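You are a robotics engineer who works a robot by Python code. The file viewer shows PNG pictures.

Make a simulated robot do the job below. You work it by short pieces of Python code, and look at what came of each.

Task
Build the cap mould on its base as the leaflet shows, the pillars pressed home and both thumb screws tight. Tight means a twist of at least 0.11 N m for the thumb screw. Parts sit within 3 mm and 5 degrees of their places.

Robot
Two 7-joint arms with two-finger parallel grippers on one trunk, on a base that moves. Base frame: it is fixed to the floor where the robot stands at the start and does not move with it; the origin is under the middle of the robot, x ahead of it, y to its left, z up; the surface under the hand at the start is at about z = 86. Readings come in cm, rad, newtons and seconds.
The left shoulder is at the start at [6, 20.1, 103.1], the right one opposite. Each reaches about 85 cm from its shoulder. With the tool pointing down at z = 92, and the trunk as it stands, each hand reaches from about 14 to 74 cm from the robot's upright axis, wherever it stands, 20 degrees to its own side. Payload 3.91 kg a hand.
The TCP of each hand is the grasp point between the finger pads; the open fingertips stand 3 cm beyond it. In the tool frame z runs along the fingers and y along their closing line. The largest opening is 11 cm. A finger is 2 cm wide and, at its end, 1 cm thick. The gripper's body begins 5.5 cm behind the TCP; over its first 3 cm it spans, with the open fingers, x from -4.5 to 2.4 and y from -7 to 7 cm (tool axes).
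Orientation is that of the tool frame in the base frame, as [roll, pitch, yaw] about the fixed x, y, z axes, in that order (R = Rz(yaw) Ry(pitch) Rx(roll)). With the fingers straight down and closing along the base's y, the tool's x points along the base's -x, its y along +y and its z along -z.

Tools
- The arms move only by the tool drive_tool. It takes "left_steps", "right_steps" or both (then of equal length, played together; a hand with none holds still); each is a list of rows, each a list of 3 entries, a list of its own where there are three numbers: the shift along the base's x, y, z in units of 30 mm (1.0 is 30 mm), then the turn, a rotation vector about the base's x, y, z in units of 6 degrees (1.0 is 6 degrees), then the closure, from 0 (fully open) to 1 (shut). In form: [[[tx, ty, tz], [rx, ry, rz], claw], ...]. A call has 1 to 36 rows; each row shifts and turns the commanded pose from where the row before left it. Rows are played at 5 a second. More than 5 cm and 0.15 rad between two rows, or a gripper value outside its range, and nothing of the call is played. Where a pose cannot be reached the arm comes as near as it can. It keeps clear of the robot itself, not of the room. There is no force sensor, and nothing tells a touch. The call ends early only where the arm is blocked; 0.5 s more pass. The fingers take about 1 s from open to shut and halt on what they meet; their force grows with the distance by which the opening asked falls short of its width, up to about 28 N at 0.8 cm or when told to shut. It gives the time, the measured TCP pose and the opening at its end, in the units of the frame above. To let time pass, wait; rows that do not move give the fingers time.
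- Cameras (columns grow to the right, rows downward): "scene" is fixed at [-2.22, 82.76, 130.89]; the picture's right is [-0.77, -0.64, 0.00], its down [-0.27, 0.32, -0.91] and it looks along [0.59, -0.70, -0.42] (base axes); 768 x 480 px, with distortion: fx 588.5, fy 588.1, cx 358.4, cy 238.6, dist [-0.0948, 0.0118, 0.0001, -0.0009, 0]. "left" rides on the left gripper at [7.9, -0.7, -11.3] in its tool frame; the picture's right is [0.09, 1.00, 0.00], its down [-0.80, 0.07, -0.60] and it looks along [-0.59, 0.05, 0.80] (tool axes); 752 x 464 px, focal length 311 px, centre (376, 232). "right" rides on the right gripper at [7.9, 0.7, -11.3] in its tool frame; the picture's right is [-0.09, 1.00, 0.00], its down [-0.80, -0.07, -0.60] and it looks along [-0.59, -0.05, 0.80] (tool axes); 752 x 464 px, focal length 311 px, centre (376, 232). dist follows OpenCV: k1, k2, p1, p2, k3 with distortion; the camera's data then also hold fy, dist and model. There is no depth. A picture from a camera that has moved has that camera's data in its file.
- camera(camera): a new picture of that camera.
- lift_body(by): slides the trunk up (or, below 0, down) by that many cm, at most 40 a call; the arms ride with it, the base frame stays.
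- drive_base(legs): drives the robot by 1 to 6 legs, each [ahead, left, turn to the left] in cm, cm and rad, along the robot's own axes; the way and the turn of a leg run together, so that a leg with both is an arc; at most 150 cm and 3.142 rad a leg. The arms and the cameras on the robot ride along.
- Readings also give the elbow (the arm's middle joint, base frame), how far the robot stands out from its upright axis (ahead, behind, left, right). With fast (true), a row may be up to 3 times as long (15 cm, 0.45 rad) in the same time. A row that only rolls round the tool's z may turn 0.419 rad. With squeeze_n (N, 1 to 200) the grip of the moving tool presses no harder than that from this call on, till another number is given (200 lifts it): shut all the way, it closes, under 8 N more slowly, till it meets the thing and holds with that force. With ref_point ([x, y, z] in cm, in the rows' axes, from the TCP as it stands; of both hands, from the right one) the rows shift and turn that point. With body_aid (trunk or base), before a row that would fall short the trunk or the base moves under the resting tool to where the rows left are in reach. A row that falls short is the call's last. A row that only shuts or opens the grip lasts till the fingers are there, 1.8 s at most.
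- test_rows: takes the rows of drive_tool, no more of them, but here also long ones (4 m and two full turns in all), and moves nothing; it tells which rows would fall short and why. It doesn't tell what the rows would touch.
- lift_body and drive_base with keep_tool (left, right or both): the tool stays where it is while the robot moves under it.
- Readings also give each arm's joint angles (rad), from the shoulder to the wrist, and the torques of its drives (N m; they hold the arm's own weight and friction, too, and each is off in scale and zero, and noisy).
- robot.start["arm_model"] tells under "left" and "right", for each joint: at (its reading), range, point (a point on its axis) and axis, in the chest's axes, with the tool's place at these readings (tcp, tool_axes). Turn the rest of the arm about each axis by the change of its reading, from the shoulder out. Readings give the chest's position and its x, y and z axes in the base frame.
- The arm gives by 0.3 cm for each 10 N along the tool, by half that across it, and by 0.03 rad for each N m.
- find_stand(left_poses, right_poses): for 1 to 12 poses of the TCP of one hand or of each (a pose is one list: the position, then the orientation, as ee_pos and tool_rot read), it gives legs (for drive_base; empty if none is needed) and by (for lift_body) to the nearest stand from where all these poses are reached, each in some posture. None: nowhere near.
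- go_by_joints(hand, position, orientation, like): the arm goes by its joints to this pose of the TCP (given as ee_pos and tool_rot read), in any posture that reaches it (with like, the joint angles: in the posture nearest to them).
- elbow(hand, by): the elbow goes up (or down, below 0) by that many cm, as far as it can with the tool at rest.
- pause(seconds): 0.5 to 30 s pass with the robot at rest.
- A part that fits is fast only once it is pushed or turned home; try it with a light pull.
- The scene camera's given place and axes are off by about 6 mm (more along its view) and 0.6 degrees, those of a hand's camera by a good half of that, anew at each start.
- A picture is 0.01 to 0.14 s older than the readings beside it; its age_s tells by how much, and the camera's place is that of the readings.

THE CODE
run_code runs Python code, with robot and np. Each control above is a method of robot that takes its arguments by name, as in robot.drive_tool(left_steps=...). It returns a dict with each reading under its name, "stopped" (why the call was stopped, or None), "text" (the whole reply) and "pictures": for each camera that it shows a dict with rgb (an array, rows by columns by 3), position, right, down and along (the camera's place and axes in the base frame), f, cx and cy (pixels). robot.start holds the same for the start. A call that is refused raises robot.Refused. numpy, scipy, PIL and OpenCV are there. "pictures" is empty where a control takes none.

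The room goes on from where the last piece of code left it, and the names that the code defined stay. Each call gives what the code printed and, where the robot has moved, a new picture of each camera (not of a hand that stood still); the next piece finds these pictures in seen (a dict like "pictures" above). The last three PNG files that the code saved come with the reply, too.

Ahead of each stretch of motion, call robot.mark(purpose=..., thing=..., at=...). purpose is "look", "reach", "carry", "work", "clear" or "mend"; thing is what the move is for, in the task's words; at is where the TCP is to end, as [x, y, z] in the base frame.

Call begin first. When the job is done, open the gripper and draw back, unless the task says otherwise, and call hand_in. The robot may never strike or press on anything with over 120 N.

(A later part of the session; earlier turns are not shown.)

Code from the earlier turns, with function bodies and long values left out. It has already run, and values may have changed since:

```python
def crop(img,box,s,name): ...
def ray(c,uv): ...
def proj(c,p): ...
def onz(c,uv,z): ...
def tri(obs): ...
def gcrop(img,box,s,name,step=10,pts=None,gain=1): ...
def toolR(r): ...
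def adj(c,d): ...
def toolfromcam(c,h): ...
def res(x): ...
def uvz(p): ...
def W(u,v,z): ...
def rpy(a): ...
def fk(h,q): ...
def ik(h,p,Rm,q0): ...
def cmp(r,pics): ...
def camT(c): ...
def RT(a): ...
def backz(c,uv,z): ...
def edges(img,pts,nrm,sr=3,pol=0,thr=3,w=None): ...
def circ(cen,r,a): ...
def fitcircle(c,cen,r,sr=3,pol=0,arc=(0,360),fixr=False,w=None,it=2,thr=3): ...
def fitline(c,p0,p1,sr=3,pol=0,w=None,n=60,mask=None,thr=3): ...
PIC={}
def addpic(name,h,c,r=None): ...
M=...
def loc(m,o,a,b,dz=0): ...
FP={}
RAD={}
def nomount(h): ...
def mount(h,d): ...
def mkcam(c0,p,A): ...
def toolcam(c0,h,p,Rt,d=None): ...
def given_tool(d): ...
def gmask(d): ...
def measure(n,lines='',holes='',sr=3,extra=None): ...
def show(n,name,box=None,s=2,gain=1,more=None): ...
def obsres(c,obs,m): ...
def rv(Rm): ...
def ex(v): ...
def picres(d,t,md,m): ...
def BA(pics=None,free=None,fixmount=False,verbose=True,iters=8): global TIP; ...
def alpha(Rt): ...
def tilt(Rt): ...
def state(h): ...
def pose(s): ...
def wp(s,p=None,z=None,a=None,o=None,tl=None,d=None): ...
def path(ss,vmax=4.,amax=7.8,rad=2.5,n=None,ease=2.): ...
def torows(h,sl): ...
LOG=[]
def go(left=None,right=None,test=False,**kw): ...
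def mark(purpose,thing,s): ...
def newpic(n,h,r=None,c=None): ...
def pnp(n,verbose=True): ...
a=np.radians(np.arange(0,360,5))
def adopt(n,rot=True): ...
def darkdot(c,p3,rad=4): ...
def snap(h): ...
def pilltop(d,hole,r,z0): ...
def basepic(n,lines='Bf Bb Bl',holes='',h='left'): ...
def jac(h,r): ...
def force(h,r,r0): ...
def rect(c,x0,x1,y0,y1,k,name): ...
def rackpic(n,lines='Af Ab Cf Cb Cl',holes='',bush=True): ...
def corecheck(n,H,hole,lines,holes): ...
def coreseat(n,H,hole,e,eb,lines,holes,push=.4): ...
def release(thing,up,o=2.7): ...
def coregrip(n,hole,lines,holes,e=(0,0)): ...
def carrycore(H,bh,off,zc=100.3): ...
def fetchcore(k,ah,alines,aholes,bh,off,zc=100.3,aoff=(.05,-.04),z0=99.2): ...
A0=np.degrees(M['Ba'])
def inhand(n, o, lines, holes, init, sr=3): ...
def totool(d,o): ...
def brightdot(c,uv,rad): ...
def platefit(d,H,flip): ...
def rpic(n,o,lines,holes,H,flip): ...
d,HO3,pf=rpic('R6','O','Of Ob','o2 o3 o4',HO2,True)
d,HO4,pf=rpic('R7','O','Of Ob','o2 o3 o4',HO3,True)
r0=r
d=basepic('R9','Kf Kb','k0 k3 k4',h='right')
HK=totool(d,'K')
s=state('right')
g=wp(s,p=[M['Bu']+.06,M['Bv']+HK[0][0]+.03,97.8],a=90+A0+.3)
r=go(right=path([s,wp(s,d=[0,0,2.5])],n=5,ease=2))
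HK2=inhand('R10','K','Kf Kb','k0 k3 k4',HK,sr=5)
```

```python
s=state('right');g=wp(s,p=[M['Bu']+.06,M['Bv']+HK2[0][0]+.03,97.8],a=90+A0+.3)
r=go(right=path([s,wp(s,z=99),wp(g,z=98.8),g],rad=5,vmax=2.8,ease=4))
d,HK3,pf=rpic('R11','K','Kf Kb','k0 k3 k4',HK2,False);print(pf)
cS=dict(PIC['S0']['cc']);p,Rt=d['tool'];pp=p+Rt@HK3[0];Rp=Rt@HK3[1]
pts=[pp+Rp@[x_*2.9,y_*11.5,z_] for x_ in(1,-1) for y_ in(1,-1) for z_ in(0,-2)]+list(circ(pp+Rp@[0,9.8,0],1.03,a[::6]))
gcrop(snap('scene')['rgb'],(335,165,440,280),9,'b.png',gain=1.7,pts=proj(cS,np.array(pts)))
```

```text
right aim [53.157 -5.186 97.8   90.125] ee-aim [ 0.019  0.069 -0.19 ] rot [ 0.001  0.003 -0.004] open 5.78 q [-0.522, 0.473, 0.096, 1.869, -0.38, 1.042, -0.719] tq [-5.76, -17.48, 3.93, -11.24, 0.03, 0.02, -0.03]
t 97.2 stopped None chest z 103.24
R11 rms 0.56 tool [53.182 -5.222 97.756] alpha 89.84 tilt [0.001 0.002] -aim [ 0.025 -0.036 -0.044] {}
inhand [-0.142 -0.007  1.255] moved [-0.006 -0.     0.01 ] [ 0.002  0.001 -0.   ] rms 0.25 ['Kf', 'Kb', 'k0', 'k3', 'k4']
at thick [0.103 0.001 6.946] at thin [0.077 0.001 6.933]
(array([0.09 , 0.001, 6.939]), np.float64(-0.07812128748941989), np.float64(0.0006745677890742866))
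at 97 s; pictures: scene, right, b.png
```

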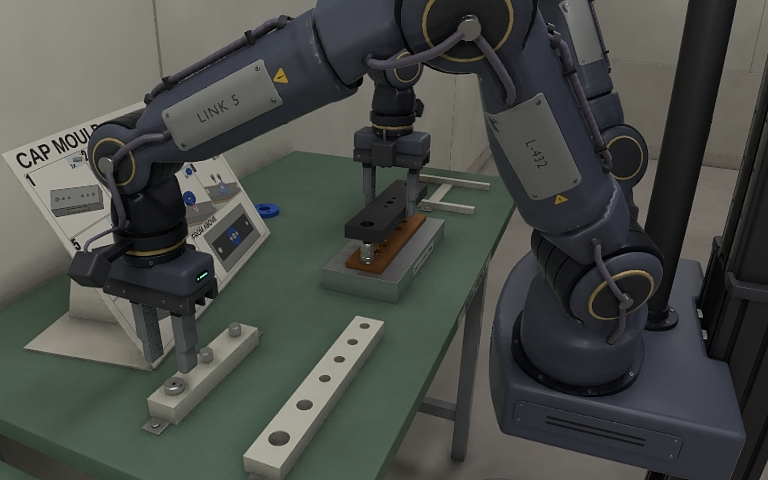

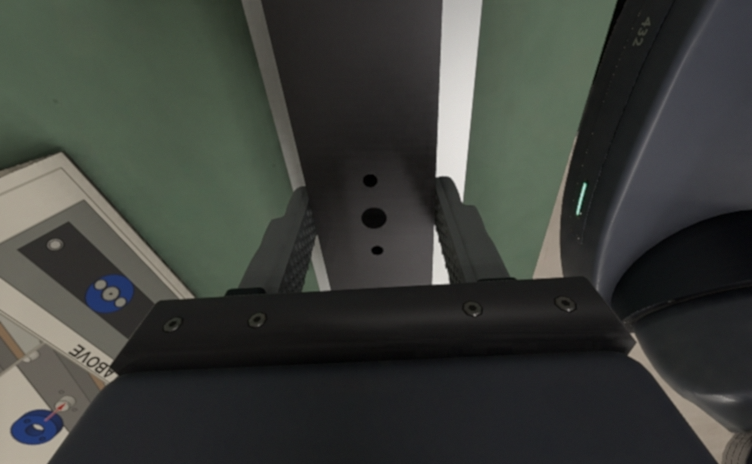

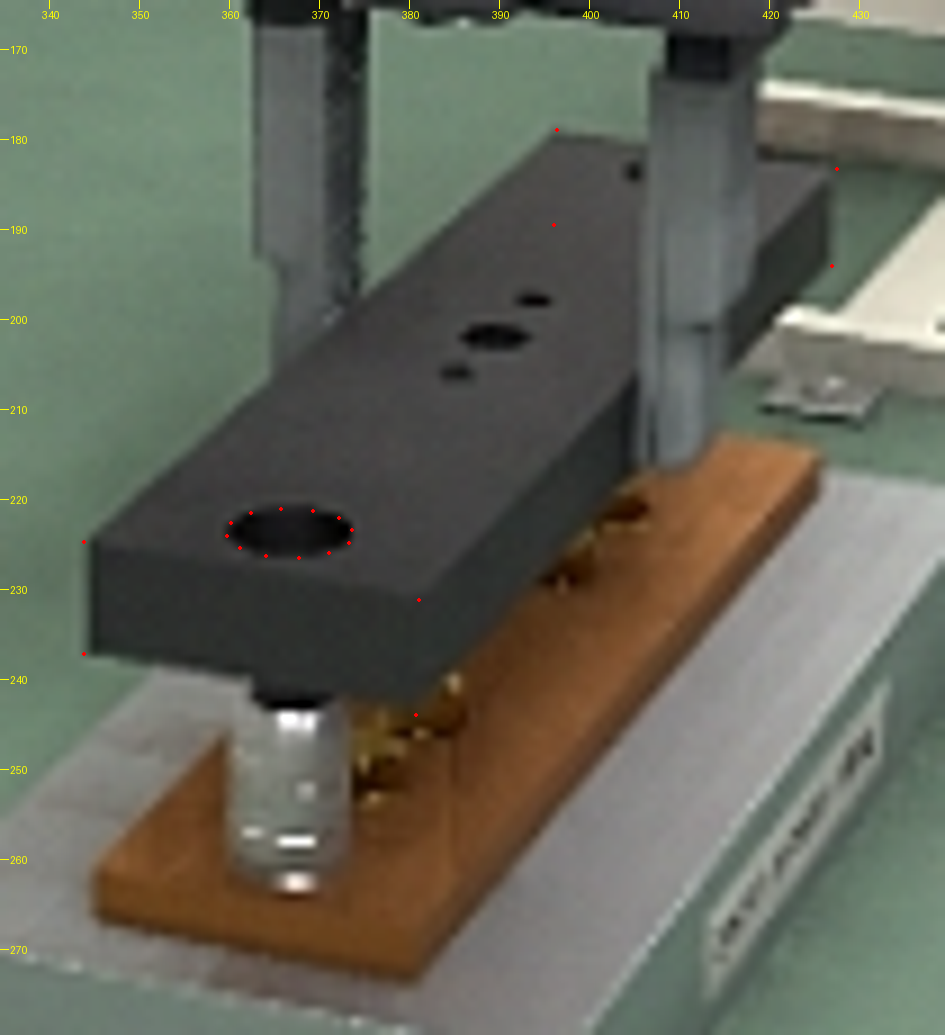

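```python
s=state('right');g=wp(s,d=[-.1,-.02,-4.2,.05]);r0=LOG[-1]
mark('carry','black cavity plate',g)
r=go(right=path([s,wp(g,z=s[2]-.6),g],n=11,ease=1.5,rad=.3));print('force',force('right',r,r0)[:3])
d,HK4,pf=rpic('R12','K','Kf Kb','k0 k3 k4',HK3,False);print(pf)
```

```text
right aim [53.057 -5.206 93.6   90.175] ee-aim [0.034 0.021 0.16 ] rot [ 0.003  0.003 -0.005] open 5.78 q [-0.508, 0.539, 0.077, 1.923, -0.417, 0.916, -0.695] tq [-3.31, -13.59, 2.4, -6.91, -0.2, 0.39, -0.06]
t 99.7 stopped None chest z 103.26
force [  0.015  -2.25  -12.296]
R12 rms 0.60 tool [53.106 -5.155 93.856] alpha 89.88 tilt [0.004 0.003] -aim [0.05  0.051 0.256] {}
inhand [-0.143 -0.007  1.254] moved [-0.001 -0.    -0.   ] [ 0.002  0.003 -0.   ] rms 0.19 ['Kf', 'Kb', 'k0', 'k3', 'k4']
at thick [0.02  0.072 3.041] at thin [0.008 0.072 3.038]
(array([0.014, 0.072, 3.039]), np.float64(-0.033313966386722134), np.float64(0.00012923494279399044))
at 100 s; pictures: scene, right
```

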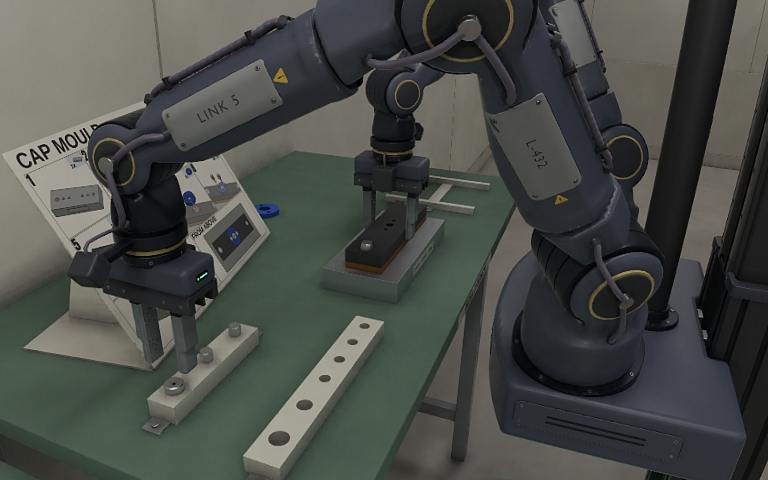

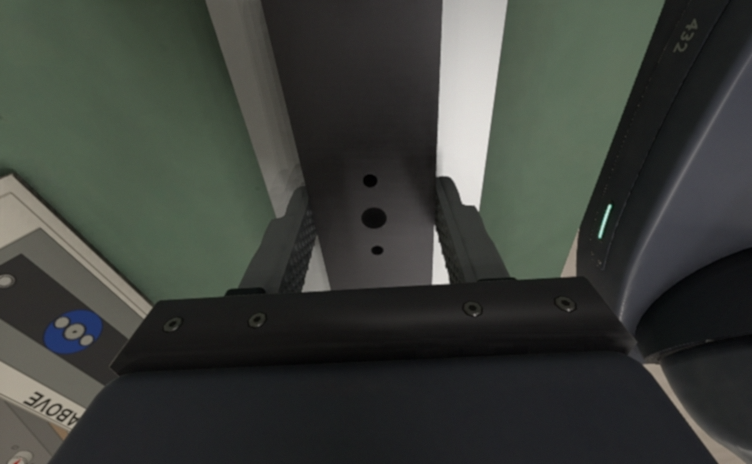

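```python
s=state('right');mark('clear','black cavity plate',wp(s,z=98));go(right=[wp(s,d=[0,0,.25],o=7.4)])
adopt('Lb0',rot=False)
sR=state('right');gR=wp(sR,p=[M['Gu'],M['Gv'],89.5],a=90)
pr=path([sR,wp(sR,z=99),wp(gR,p=[68,M['Gv']-.5,98]),wp(gR,z=95),gR],rad=3)
sL=state('left');gL=wp(sL,p=[M['bu'],M['bv'],91.55],o=3.2);pl=path([sL,gL],n=5)
go([sL]*(len(pr)-len(pl))+pl,pr,test=True)
```

```text
right aim [53.057 -5.206 93.85  90.175] ee-aim [ 0.046 -0.14  -0.17 ] rot [ 0.001  0.003 -0.001] open 7.41 q [-0.506, 0.543, 0.077, 1.925, -0.419, 0.915, -0.698] tq [-3.85, -10.37, 2.06, -5.41, -0.06, 0.03, -0.05]
t 100.5 stopped None chest z 103.12
13 every row is in reach
at 101 s; pictures: scene, right
```

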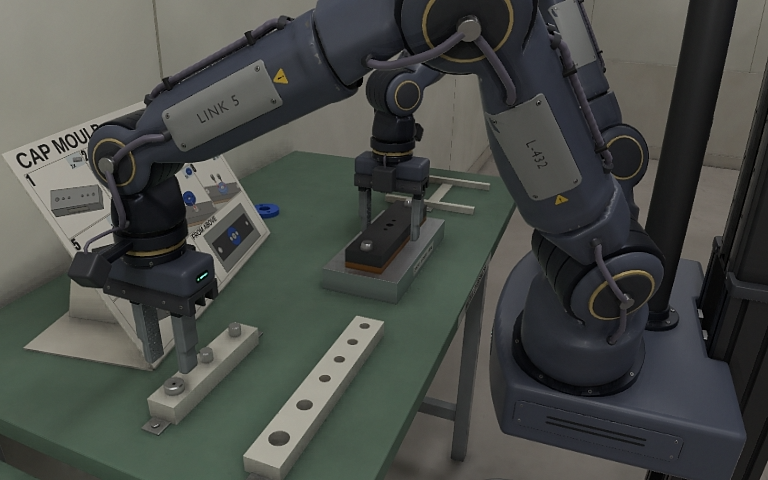

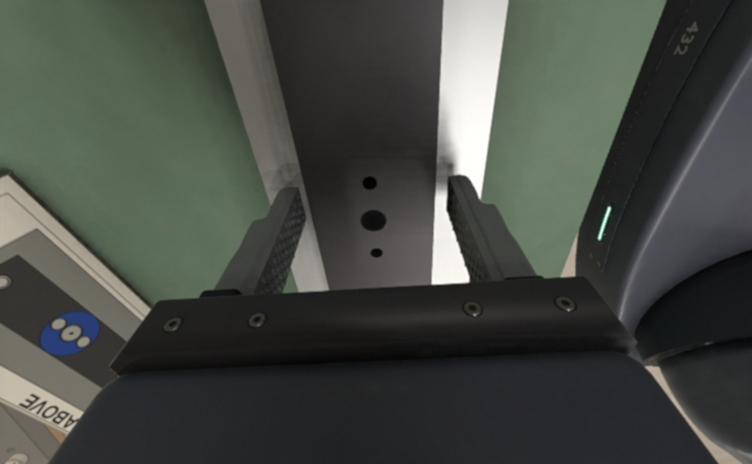

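```python
pr=path([sR,wp(sR,z=99),wp(gR,p=[68,M['Gv']-.5,98]),wp(gR,z=95),gR],rad=3,vmax=3.3)
mark('reach','sprue bush and locating ring',gL)
r=go([sL]*(len(pr)-len(pl))+pl,pr)
d=rackpic('Lb1','Af Ab Al Cf Cb Cl','a1')
show('Lb1','a.png',(330,130,430,270),8,gain=1.2,more=[('cyan',circ([M['bu'],M['bv'],z],1.05,a[::2])) for z in(M['Cz'],M['bz'])])
d=newpic('Rg1','right',c=snap('right'))
for it in range(2):
    for k in('g0','g1','g2'):
        f=fitcircle(d['cc'],FP[k](M),dict(g0=1.1,g1=.33,g2=.33)[k],4,w=[0,.3,1])
        if f is not None:d['obs'][k]=f;print(k,f['cen']-FP[k](M),f['r'],f['rms'])
    pnp('Rg1')
show('Rg1','b.png',(270,120,480,290),6,gain=1.4)
```

```text
left aim [ 62.25   38.863  91.55  -90.229] ee-aim [-0.042  0.06   0.01 ] rot [-0.007 -0.003 -0.007] open 3.22 q [0.546, 0.494, 0.215, 1.553, -0.499, 1.03, -1.703] tq [-4.61, -14.43, 3.03, -4.58, 0.07, 0.01, 0.02]
right aim [ 83.277 -15.624  89.5    90.   ] ee-aim [ 0.015 -0.114 -0.02 ] rot [0.001 0.003 0.003] open 7.41 q [-0.127, 1.211, 0.038, 0.609, -0.387, 1.388, -1.346] tq [-7.4, -21.46, 1.61, -6.02, -0.06, -0.11, -0.02]
t 104.1 stopped None chest z 103.25
Lb1 Cf none
Lb1 Cf none
Lb1 rms 0.49 tool [62.312 38.882 91.539] alpha -90.62 tilt [-0.005 -0.001] -aim [ 0.062  0.019 -0.011] {}
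g0 [ 0.082 -0.016  0.   ] 1.107143748534816 0.06404508197138015
g1 [ 0.077 -0.006  0.   ] 0.31822223335933586 0.05886816061531287
g2 [ 0.078 -0.012  0.   ] 0.32842412251611264 0.06820499432176931
Rg1 rms 0.38 tool [ 83.221 -15.716  89.408] alpha 90.13 tilt [0.001 0.002] -aim [-0.056 -0.092 -0.092] {}
g0 [ 0.003 -0.005  0.   ] 1.1063913464450486 0.06546881489663914
g1 [-0.001  0.004  0.   ] 0.3180075842596128 0.06017982238045315
g2 [-0.001  0.001  0.   ] 0.32821206954094184 0.06845071293194625
Rg1 rms 0.38 tool [ 83.221 -15.716  89.408] alpha 90.13 tilt [0.001 0.002] -aim [-0.056 -0.092 -0.092] {}
at 104 s; pictures: scene, right, left, a.png, b.png
```

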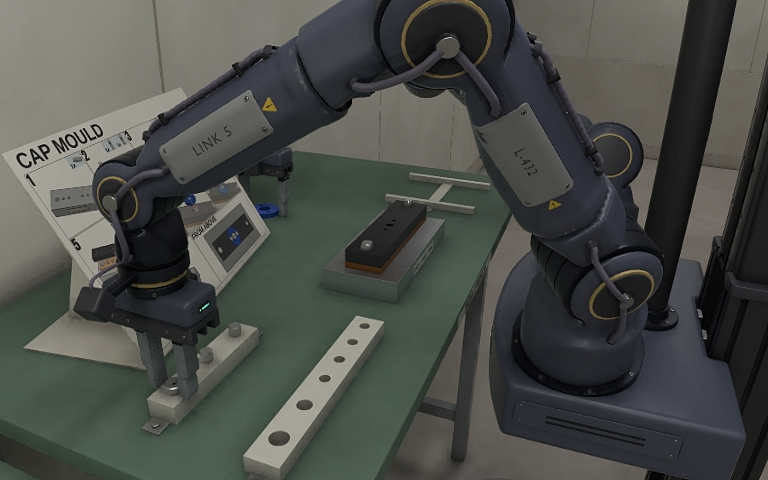

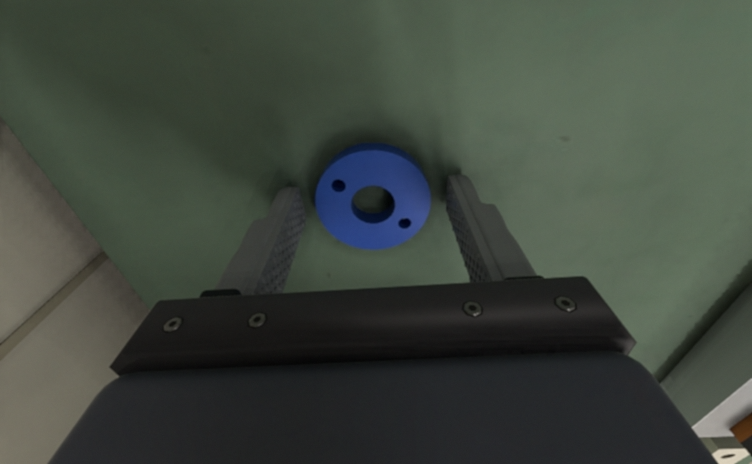

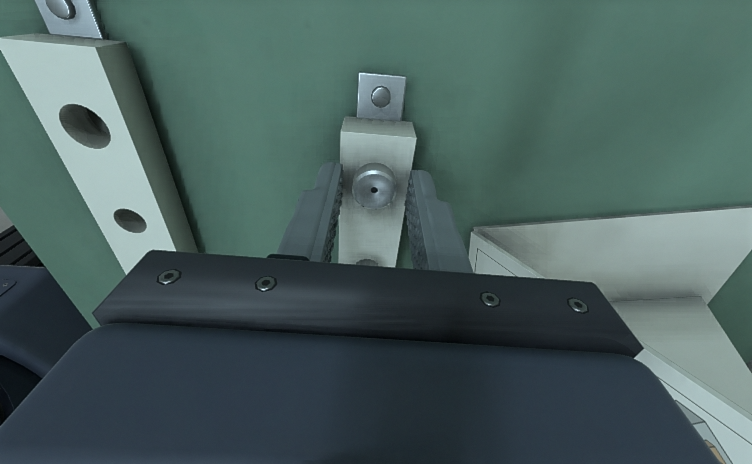

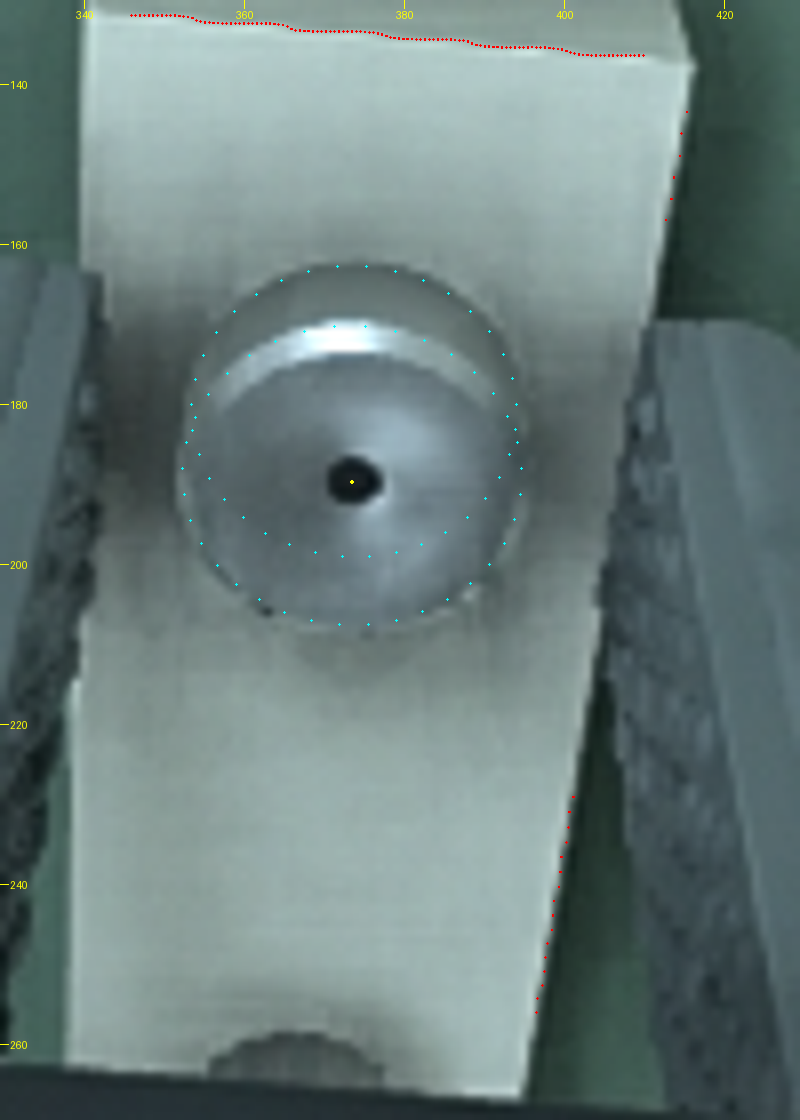

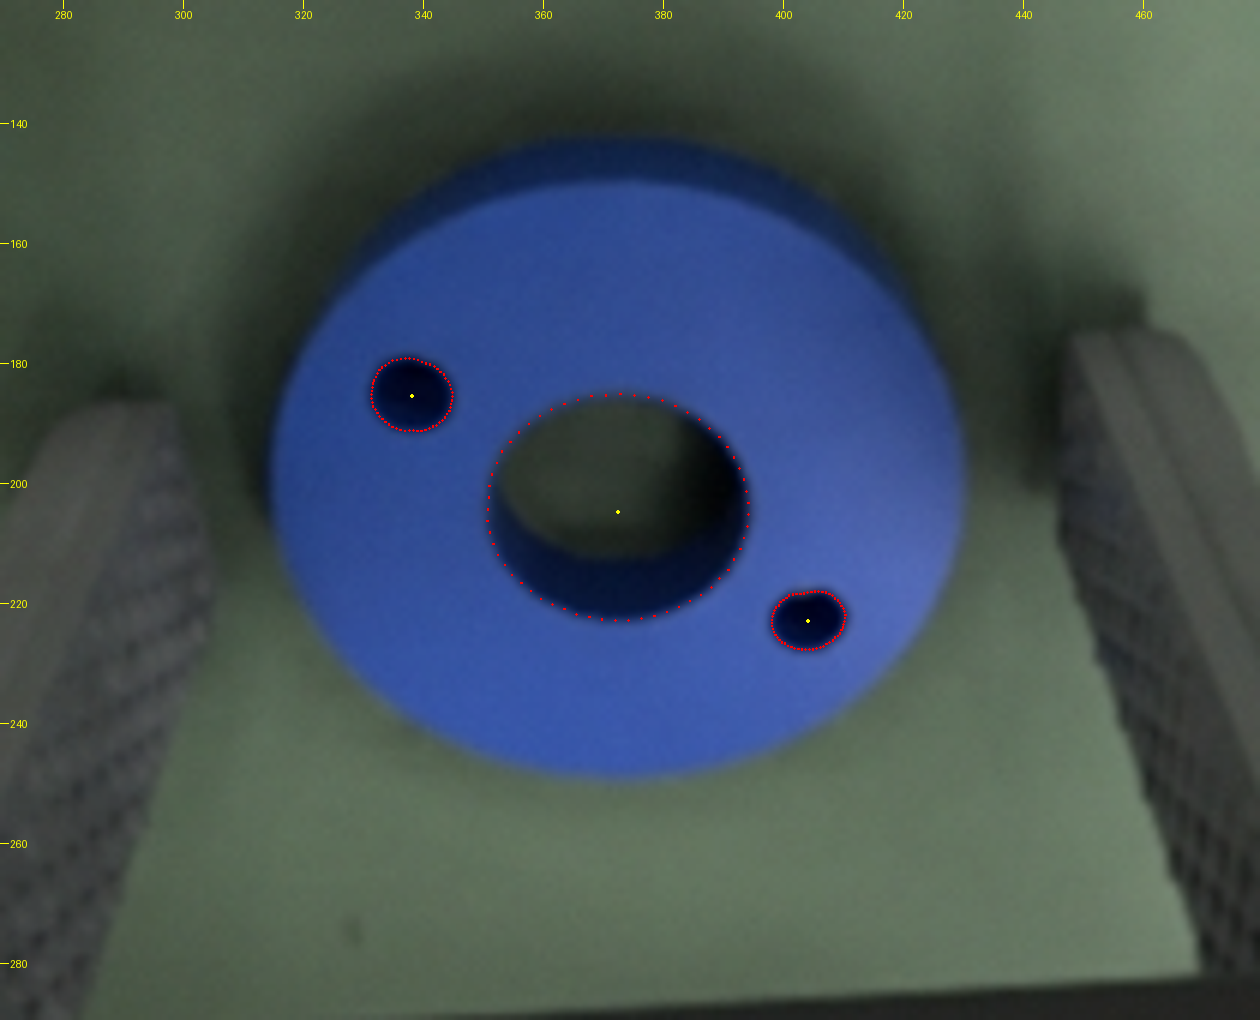

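```python
s=state('left');r=go([wp(s,o=0,d=[-.05,0,0])]);assert 1.8<r['left_opening']<2.3
d=rackpic('Lb2','Af Ab Al Cb Cl','a1',bush=False);p,Rt=d['tool']
dot=darkdot(d['cc'],FP['b'](M),6)['uv'];q=backz(d['cc'],dot,M['bz'])[0]
f=fitcircle(d['cc'],[M['bu'],M['bv'],M['Cz']],1.08,2.5,arc=(10,170),pol=1);print('dot',q,'head base',f['cen'],f['r'],f['rms'])
HB=dict(b=Rt.T@(np.r_[q[:2],M['Cz']]-p),ax=Rt.T@np.array([0,0,-1.]),dot=dot);print(HB)
M.update(Ku=M['Bu'],Kv=M['Bv'],Ka=M['Ba'],Kz=M['Bz']+3.01)
s=state('left');hh=FP['k0'](M);g=wp(s,p=[hh[0],hh[1]-HB['b'][0],hh[2]+HB['b'][2]+3.0])
mark('carry','sprue bush',g)
r=go(path([s,wp(s,z=101.3),wp(g,z=101),g],rad=4))
d=basepic('Lb3','Bf Bb Kf Kb','k3');p,Rt=d['tool'];b=p+Rt@HB['b'];AX=Rt@HB['ax'];print('head-hole',b-hh,'dot moved',darkdot(d['cc'],b+[0,0,.84],6)['uv']-dot)
show('Lb3','a.png',(325,100,425,230),9,gain=2,more=[('cyan',circ(b,1.08,a[::2])),('lime',circ(b+1.8*AX,.57,a[::2])),('red',circ(hh,.61,a[::2]))])
gcrop(snap('scene')['rgb'],(360,180,420,240),14,'b.png',gain=1.7,pts=proj(cS,np.array([b+AX*l for l in(0,1,2,3)])))
```

```text
left aim [ 62.2    38.863  91.55  -90.229] ee-aim [-0.055  0.059  0.01 ] rot [-0.001  0.002 -0.005] open 2.05 q [0.545, 0.492, 0.213, 1.557, -0.501, 1.03, -1.7] tq [-4.43, -14.05, 2.98, -4.64, 0.01, 0.06, 0.04]
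t 104.9 stopped None chest z 103.25
Lb2 Cb none
Lb2 Cb none
Lb2 rms 0.51 tool [62.235 38.893 91.576] alpha -90.60 tilt [-0.001  0.001] -aim [0.035 0.03  0.026] {}
dot [62.21  38.868 89.217] head base [62.218 38.874 88.377] 1.0937188403228186 0.08751885909707369
{'b': array([-0.021, -0.021,  3.199]), 'ax': array([0.001, 0.001, 1.   ]), 'dot': array([374.359, 189.62 ])}
left aim [ 53.097  -5.059  98.772 -90.229] ee-aim [0.049 0.014 0.078] rot [-0.001  0.002 -0.005] open 2.05 q [-0.361, 0.616, 0.485, 1.742, -0.56, 1.176, -0.475] tq [-4.04, -11.82, 3.77, -4.57, 0.1, -0.06, -0.03]
t 108.5 stopped None chest z 103.12
Lb3 rms 0.60 tool [53.136 -5.035 98.783] alpha -90.56 tilt [-0.001  0.001] -aim [0.04  0.024 0.011] {}
head-hole [0.016 0.022 3.011] dot moved [0.019 0.044]
at 109 s; pictures: scene, left, a.png, b.png
```

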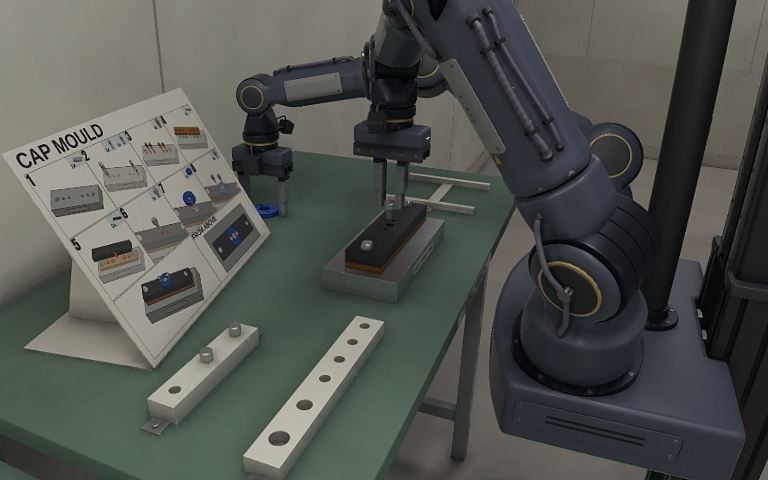

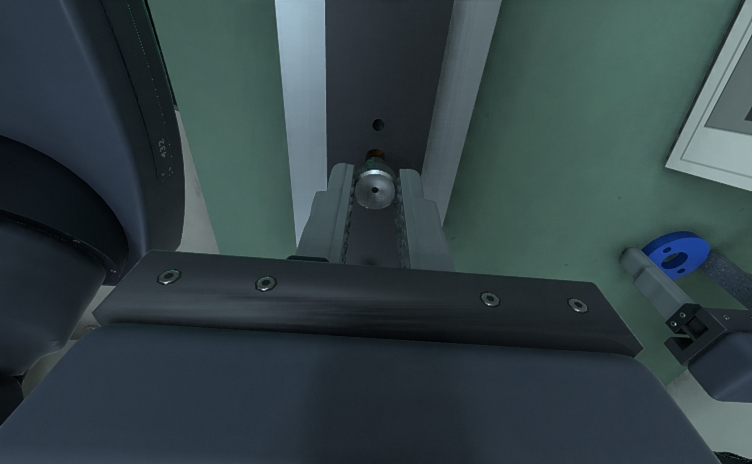

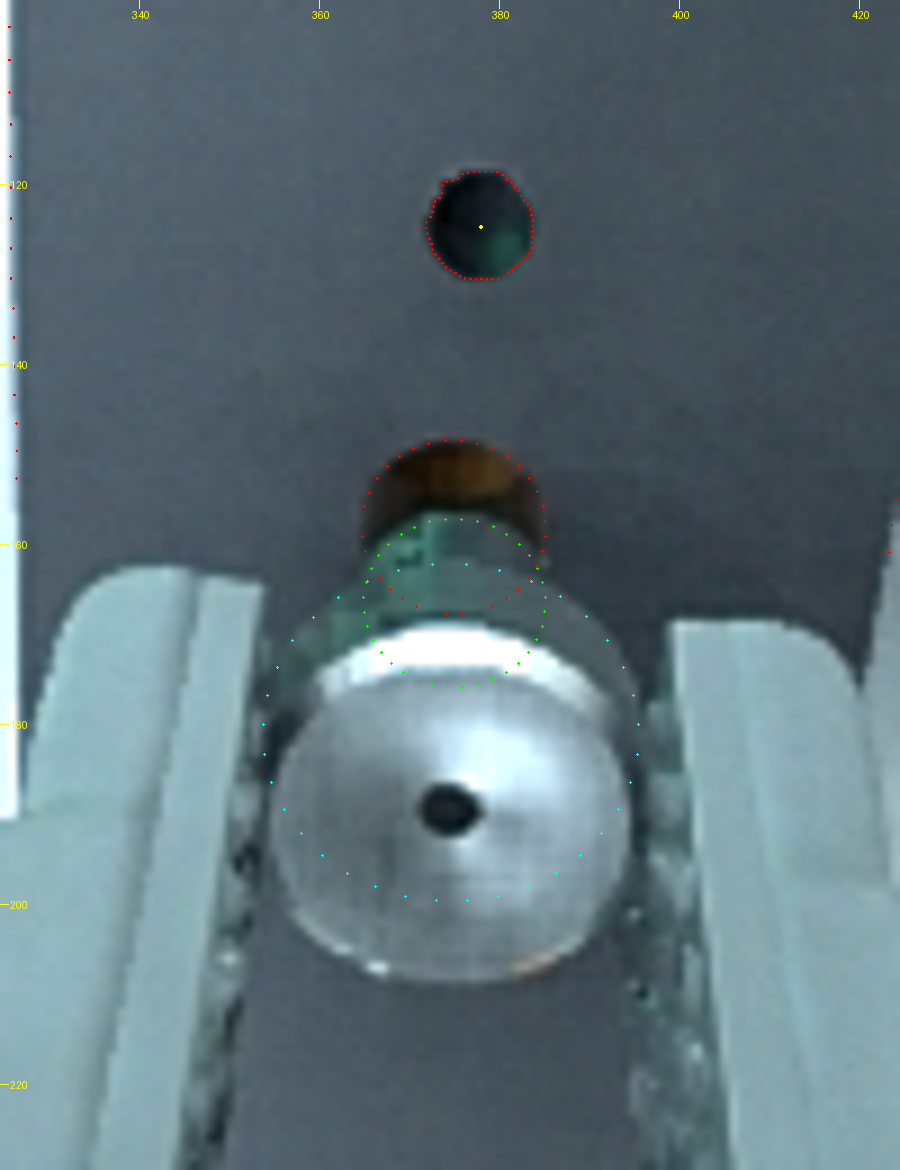

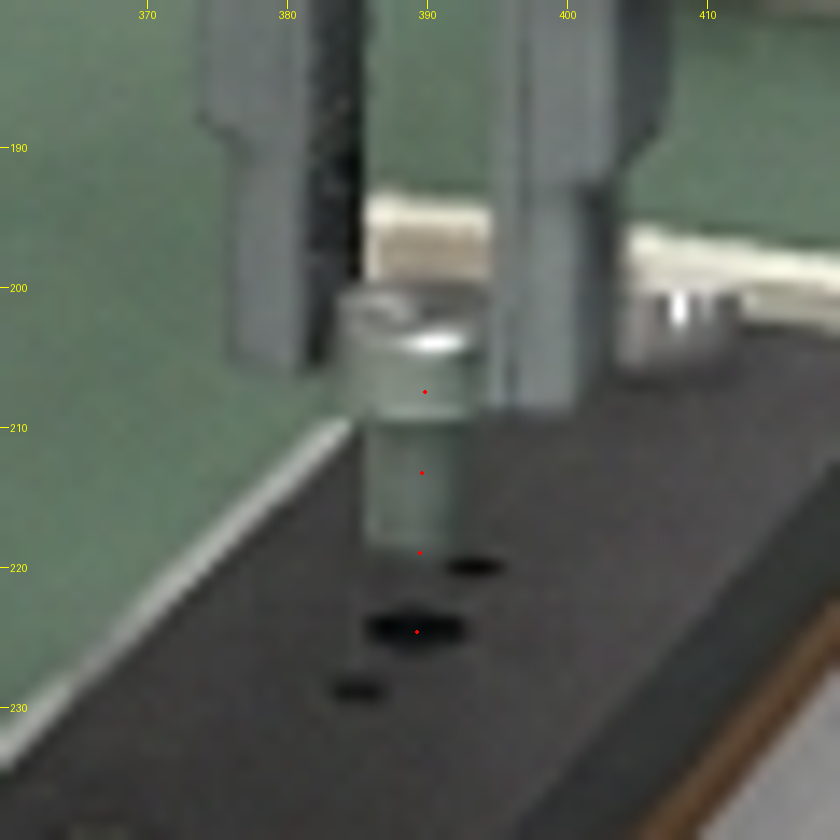

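```python
s=state('left');g=wp(s,d=[-.01,-.02,-3.4]);r0=LOG[-1]
mark('carry','sprue bush',g)
r=go(path([s,g],n=9,ease=1));print('force',force('left',r,r0)[:3])
d=basepic('Lb4','Bf Bb Kf Kb','k3');p,Rt=d['tool'];b=p+Rt@HB['b'];print('head-hole',b-hh,'dot moved',darkdot(d['cc'],b+[0,0,.84],6)['uv']-HB['dot'])
show('Lb4','a.png',(325,100,425,230),7,gain=2,more=[('cyan',circ(hh,1.09,a[::2]))])
```

```text
left aim [ 53.087  -5.079  95.372 -90.229] ee-aim [ 0.145 -0.025  0.368] rot [-0.001  0.002 -0.005] open 2.05 q [-0.36, 0.661, 0.457, 1.785, -0.599, 1.093, -0.449] tq [-3.23, -9.47, 2.73, -2.28, 0.16, -0.07, -0.02]
t 110.5 stopped None chest z 103.14
force [-0.407 -0.129 -8.215]
Lb4 rms 0.77 tool [53.111 -5.082 95.732] alpha -90.56 tilt [-0.002  0.001] -aim [ 0.025 -0.002  0.36 ] {}
head-hole [-0.009 -0.028 -0.04 ] dot moved [-0.011  0.077]
at 111 s; pictures: scene, left, a.png
```

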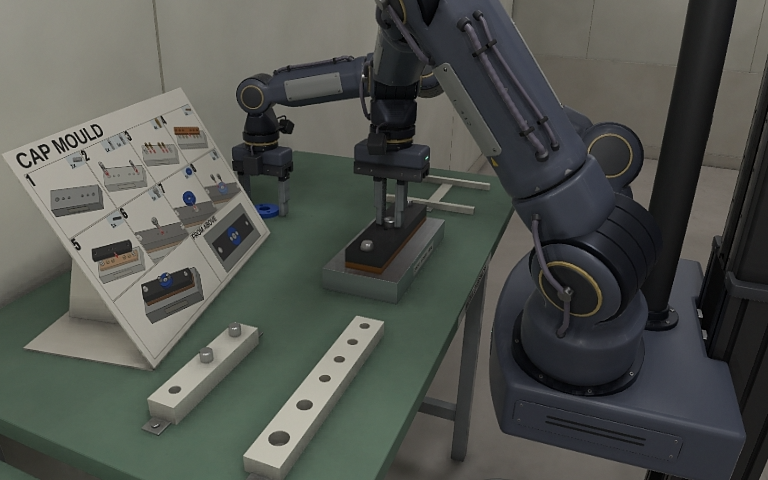

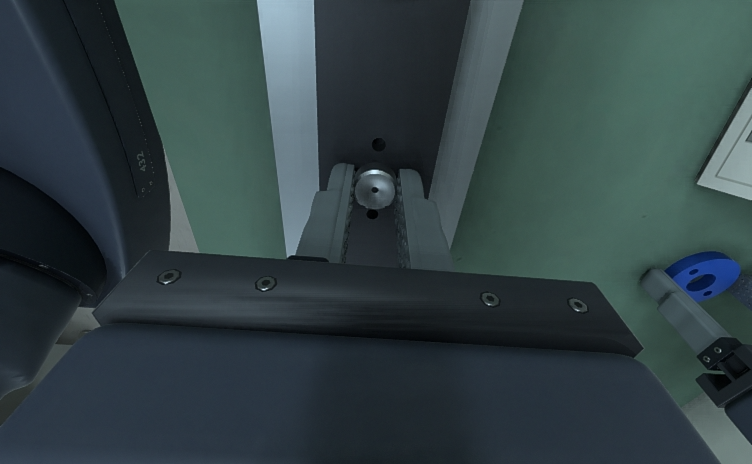

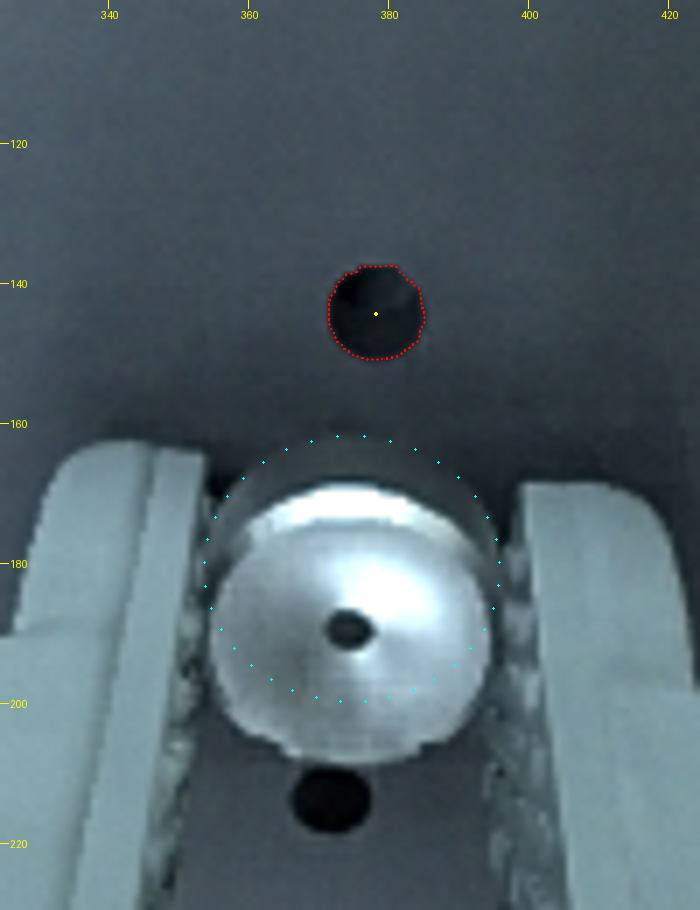

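```python
release('sprue bush',.35,o=3.2)
sL=state('left');gL=wp(sL,p=[M['s1u']+.02,M['s1v'],91.6],o=2.7)
pl=path([sL,wp(sL,z=99.5),wp(gL,z=99),gL],rad=3)
sR=state('right');g1=wp(sR,d=[.05,.08,-.22]);g2=wp(g1,o=0)
mark('reach','thumb screw and locating ring',gL)
r=go(pl,[sR]*(len(pl)-7)+[g1,g1]+[g2]*5)
RAD.update(g0=1.11,g1=.325,g2=.325)
d=newpic('Rg2','right',c=snap('right'));HG=inhand('Rg2','G','','g0 g1 g2',totool(d,'G'),sr=4);print(d['tool'][0])
d=rackpic('Ls1','Af Ab Cf Cb Cr','a3 a4',bush=False)
show('Ls1','a.png',(330,50,430,270),6,gain=1.2,more=[('cyan',circ([M['s1u'],M['s1v'],z],.7,a[::2])) for z in(M['Cz'],M['sz'])])
```

```text
left aim [ 53.087  -5.079  95.722 -90.229] ee-aim [0.119 0.025 0.038] rot [-0.001  0.002 -0.005] open 3.15 q [-0.358, 0.66, 0.457, 1.787, -0.597, 1.094, -0.449] tq [-4.48, -11.95, 3.62, -4.23, 0.04, -0.02, 0.05]
t 111.2 stopped None chest z 103.11
left aim [ 62.181  26.817  91.6   -90.229] ee-aim [0.133 0.052 0.06 ] rot [-0.003  0.    -0.005] open 2.76 q [0.339, 0.487, 0.274, 1.726, -0.576, 0.99, -1.349] tq [-4.8, -13.42, 3.39, -4.08, 0.01, 0.02, 0.03]
right aim [ 83.327 -15.544  89.28   90.   ] ee-aim [ 0.059 -0.098 -0.04 ] rot [ 0.005 -0.002  0.005] open 5.67 q [-0.127, 1.211, 0.04, 0.614, -0.386, 1.379, -1.344] tq [-7.14, -21.07, 1.78, -6.6, 0.02, -0.05, -0.02]
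t 114.4 stopped None chest z 103.04
inhand [-0.021 -0.013  2.219] moved [-0.039 -0.118  0.045] [-0.003 -0.002 -0.004] rms 0.17 ['g0', 'g1', 'g2']
[ 83.378 -15.616  89.214]
Ls1 rms 0.58 tool [62.292 26.842 91.632] alpha -90.64 tilt [-0.002 -0.001] -aim [0.11  0.025 0.032] {}
at 114 s; pictures: scene, right, left, a.png
```

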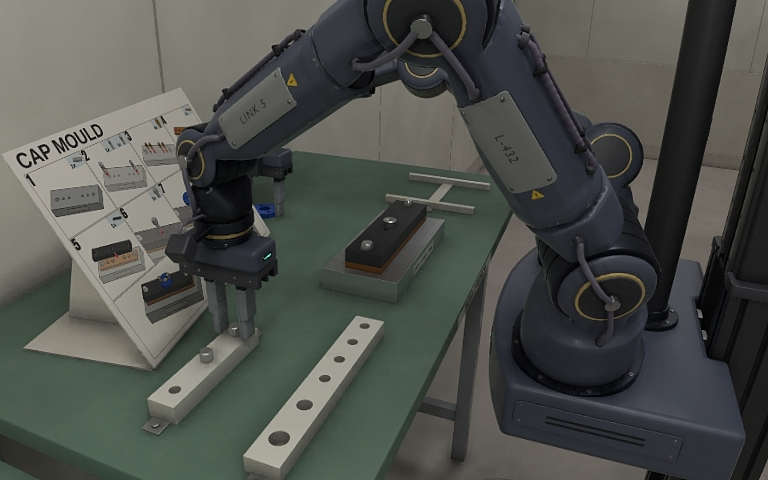

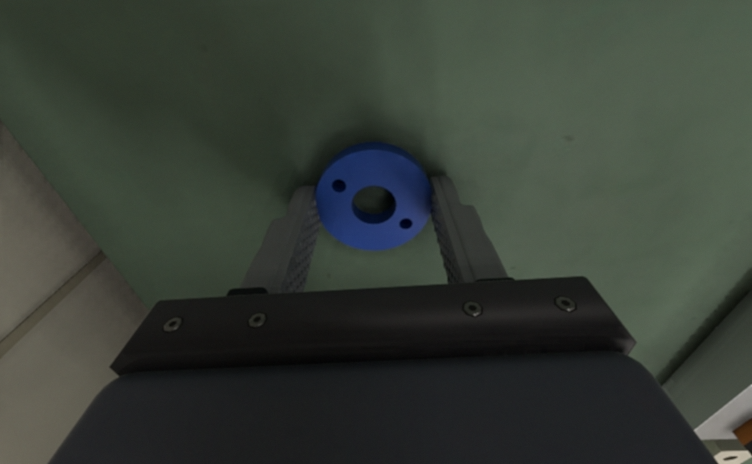

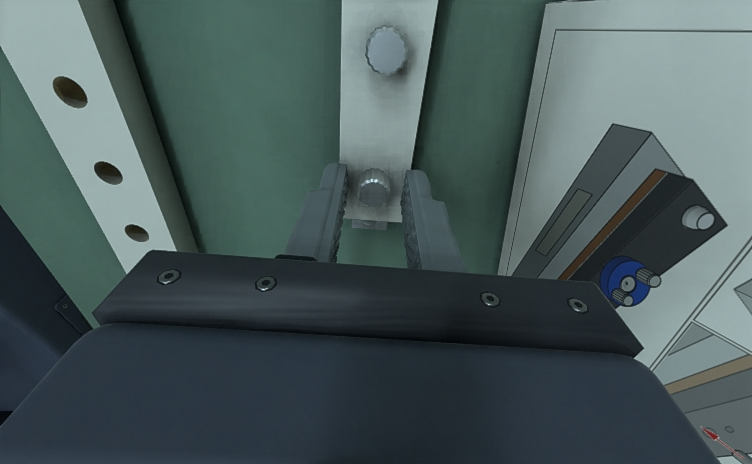

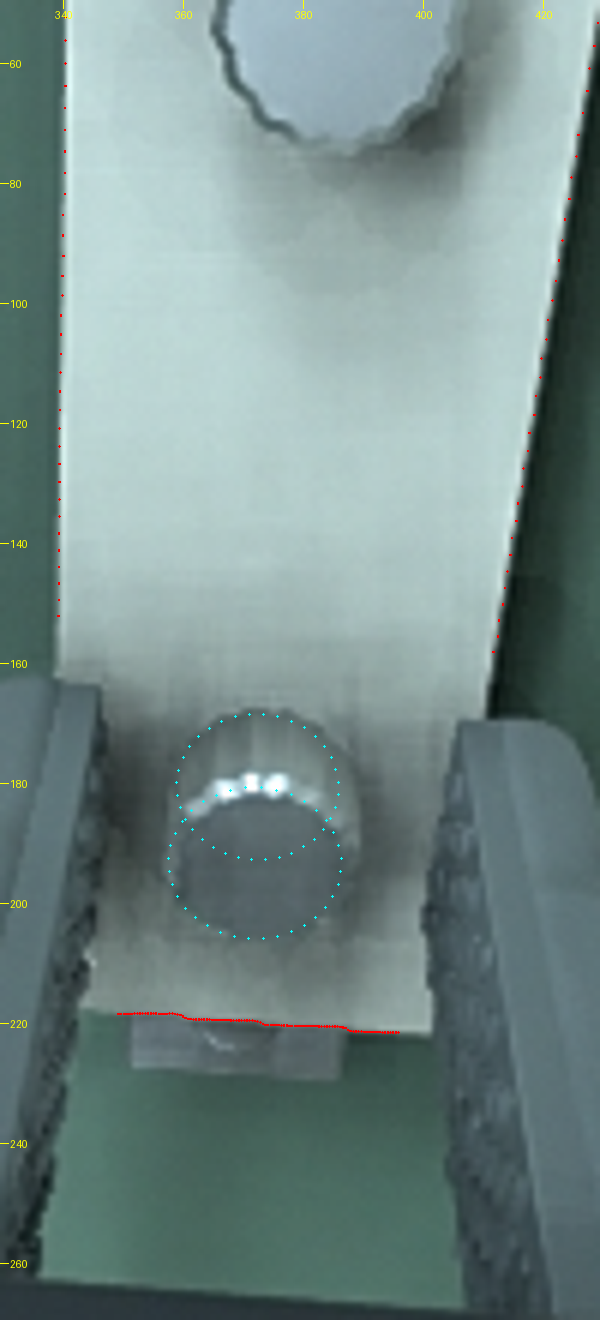

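```python
def yawof(Rm): return np.degrees(np.arctan2(Rm[1,0],Rm[0,0]))
ag=A0-yawof(RT(0)@HG[1]);ag=(ag+180)%360-180;print(ag)
s=state('right');hh=FP['k0'](M);g=wp(s,p=list(hh[:2]-(RT(ag)@HG[0])[:2])+[97.5],a=ag+.1)
mark('carry','locating ring',g)
r=go(right=path([s,wp(s,z=94),wp(s,p=[72,-14,99]),wp(g,z=99.3),g],rad=3,vmax=3.5))
d=basepic('Rg3','Bf Bb Br Kf Kb Kr','',h='right');HG2=inhand('Rg3','G','','g0 g1 g2',HG,sr=3)
def ringfit(d,H):
    p,Rt=d['tool'];e=p+Rt@H[0]-FP['k0'](M);y=(yawof(Rt@H[1])-A0+90)%180-90;print('ring top-plate centre',e,'yaw',y,'normal',(Rt@H[1])[:,2]);return e,y
e,y=ringfit(d,HG2)
show('Rg3','a.png',(130,0,620,300),3,gain=1.5,more=[('cyan',circ(hh+[0,0,1],1.0,a[::2]))])
```

```text
37.94415724474183
right aim [53.072 -5.082 97.5   38.044] ee-aim [ 0.049  0.024 -0.03 ] rot [ 0.    -0.001  0.   ] open 5.67 q [-0.696, 0.483, -0.119, 1.874, -0.283, 1.0, 0.103] tq [-3.69, -10.39, 1.4, -6.23, -0.07, -0.03, 0.05]
t 117.8 stopped None chest z 103.06
Rg3 rms 1.92 tool [53.084 -5.093 97.352] alpha 37.98 tilt [-0.004 -0.001] -aim [ 0.012 -0.01  -0.148] {'Br': [-6.1, -5.8]}
inhand [-0.018 -0.011  2.212] moved [ 0.003  0.002 -0.007] [-0.001 -0.001 -0.   ] rms 0.04 ['g0', 'g1', 'g2']
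ring top-plate centre [ 0.011 -0.019  2.567] yaw 0.0627115860215639 normal [0.003 0.    1.   ]
at 118 s; pictures: scene, right, a.png
```

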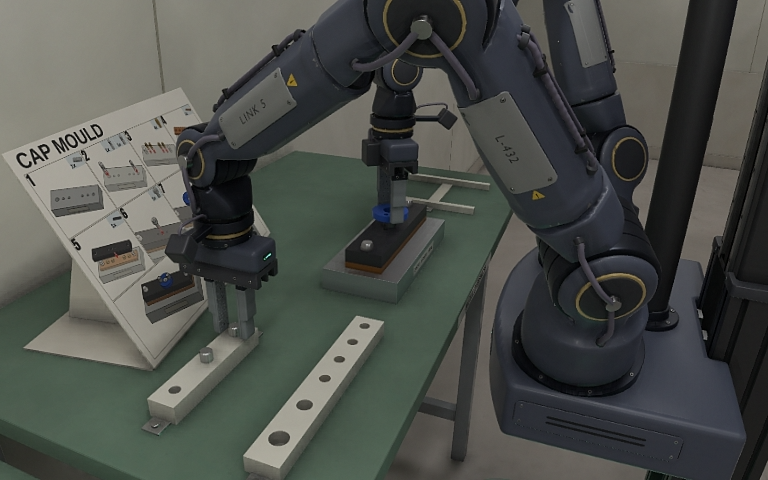

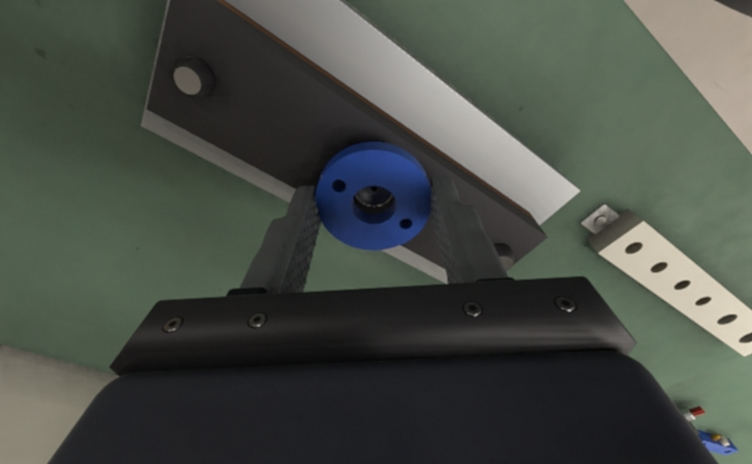

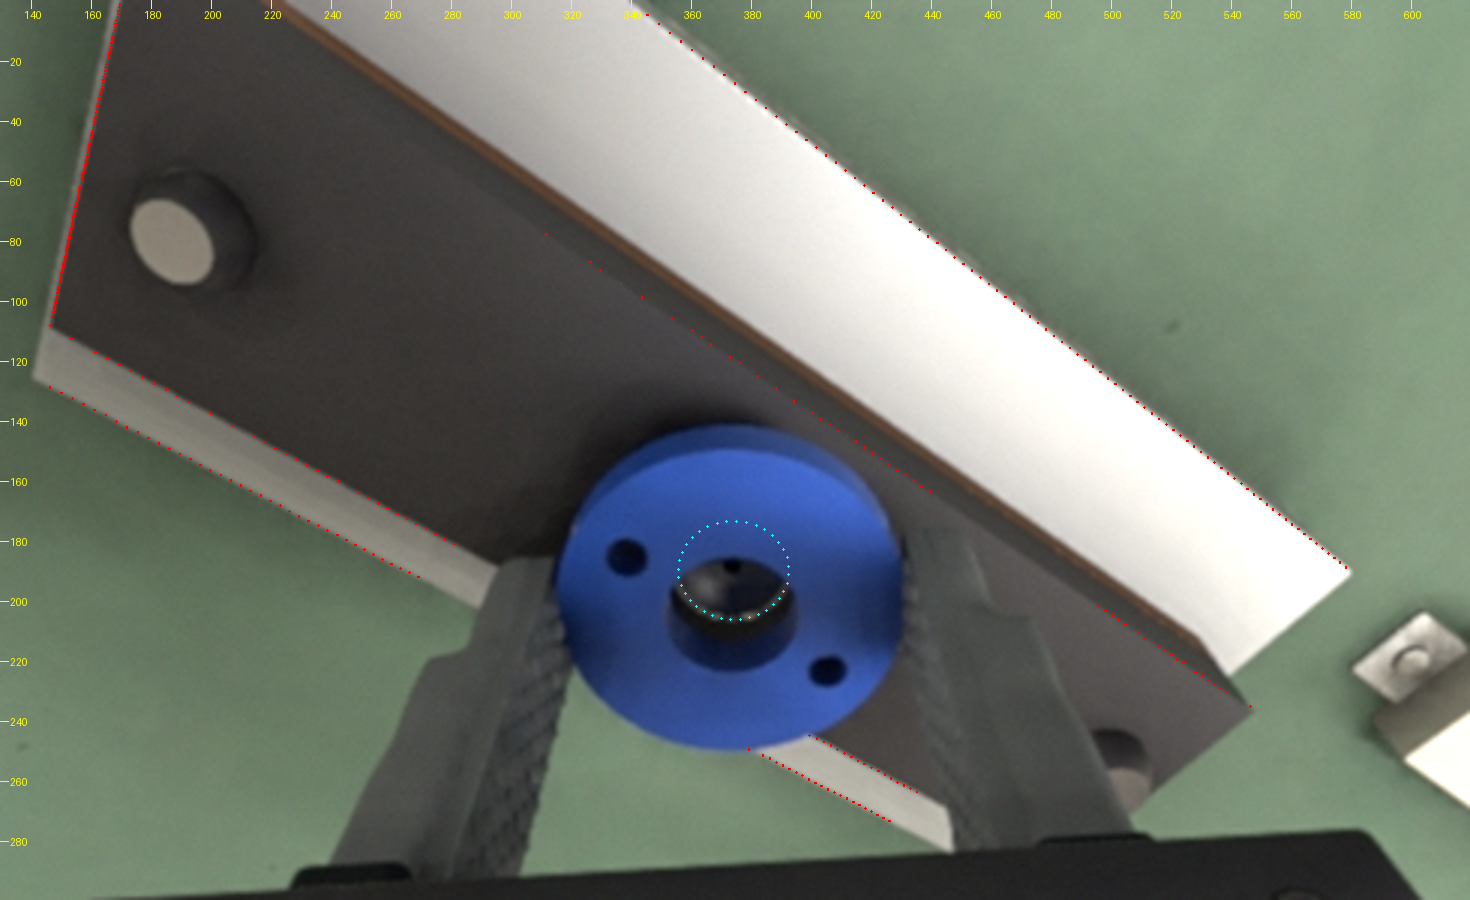

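```python
d=PIC['Rg3'];d['obs'].pop('Br');measure('Rg3','Bl Kl','',sr=4)
FP['t6']=lambda m:loc(m,'B',0,-m['ha'],4.03);FP['t1']=lambda m:loc(m,'B',0,m['ha'],4.03)
f=fitcircle(d['cc'],FP['t6'](M),.55,4,pol=-1);print(f['cen']-FP['t6'](M),f['r']);f['sig']=.3;d['obs']['t6']=f
pnp('Rg3');e,y=ringfit(d,HG2)
bd=hh+[0,0,.84];print(proj(d['cc'],bd),darkdot(d['cc'],bd+[0,0,0],3))
show('Rg3','a.png',(340,165,410,230),14,gain=2.5,more=[('cyan',circ(hh+[0,0,1],.97,a[::2])),('lime',circ(bd,.17,a[::4]))])
```

```text
[-0.007 -0.029  0.   ] 0.5650759155824956
Rg3 rms 0.73 tool [53.082 -5.076 97.38 ] alpha 38.04 tilt [-0.001 -0.001] -aim [ 0.01   0.006 -0.12 ] {}
ring top-plate centre [0.008 0.004 2.596] yaw 0.1248856276988306 normal [ 0.004 -0.002  1.   ]
[373.644 188.311] {'uv': array([373.685, 188.297]), 'sig': 0.25}
at 118 s; pictures: a.png
```

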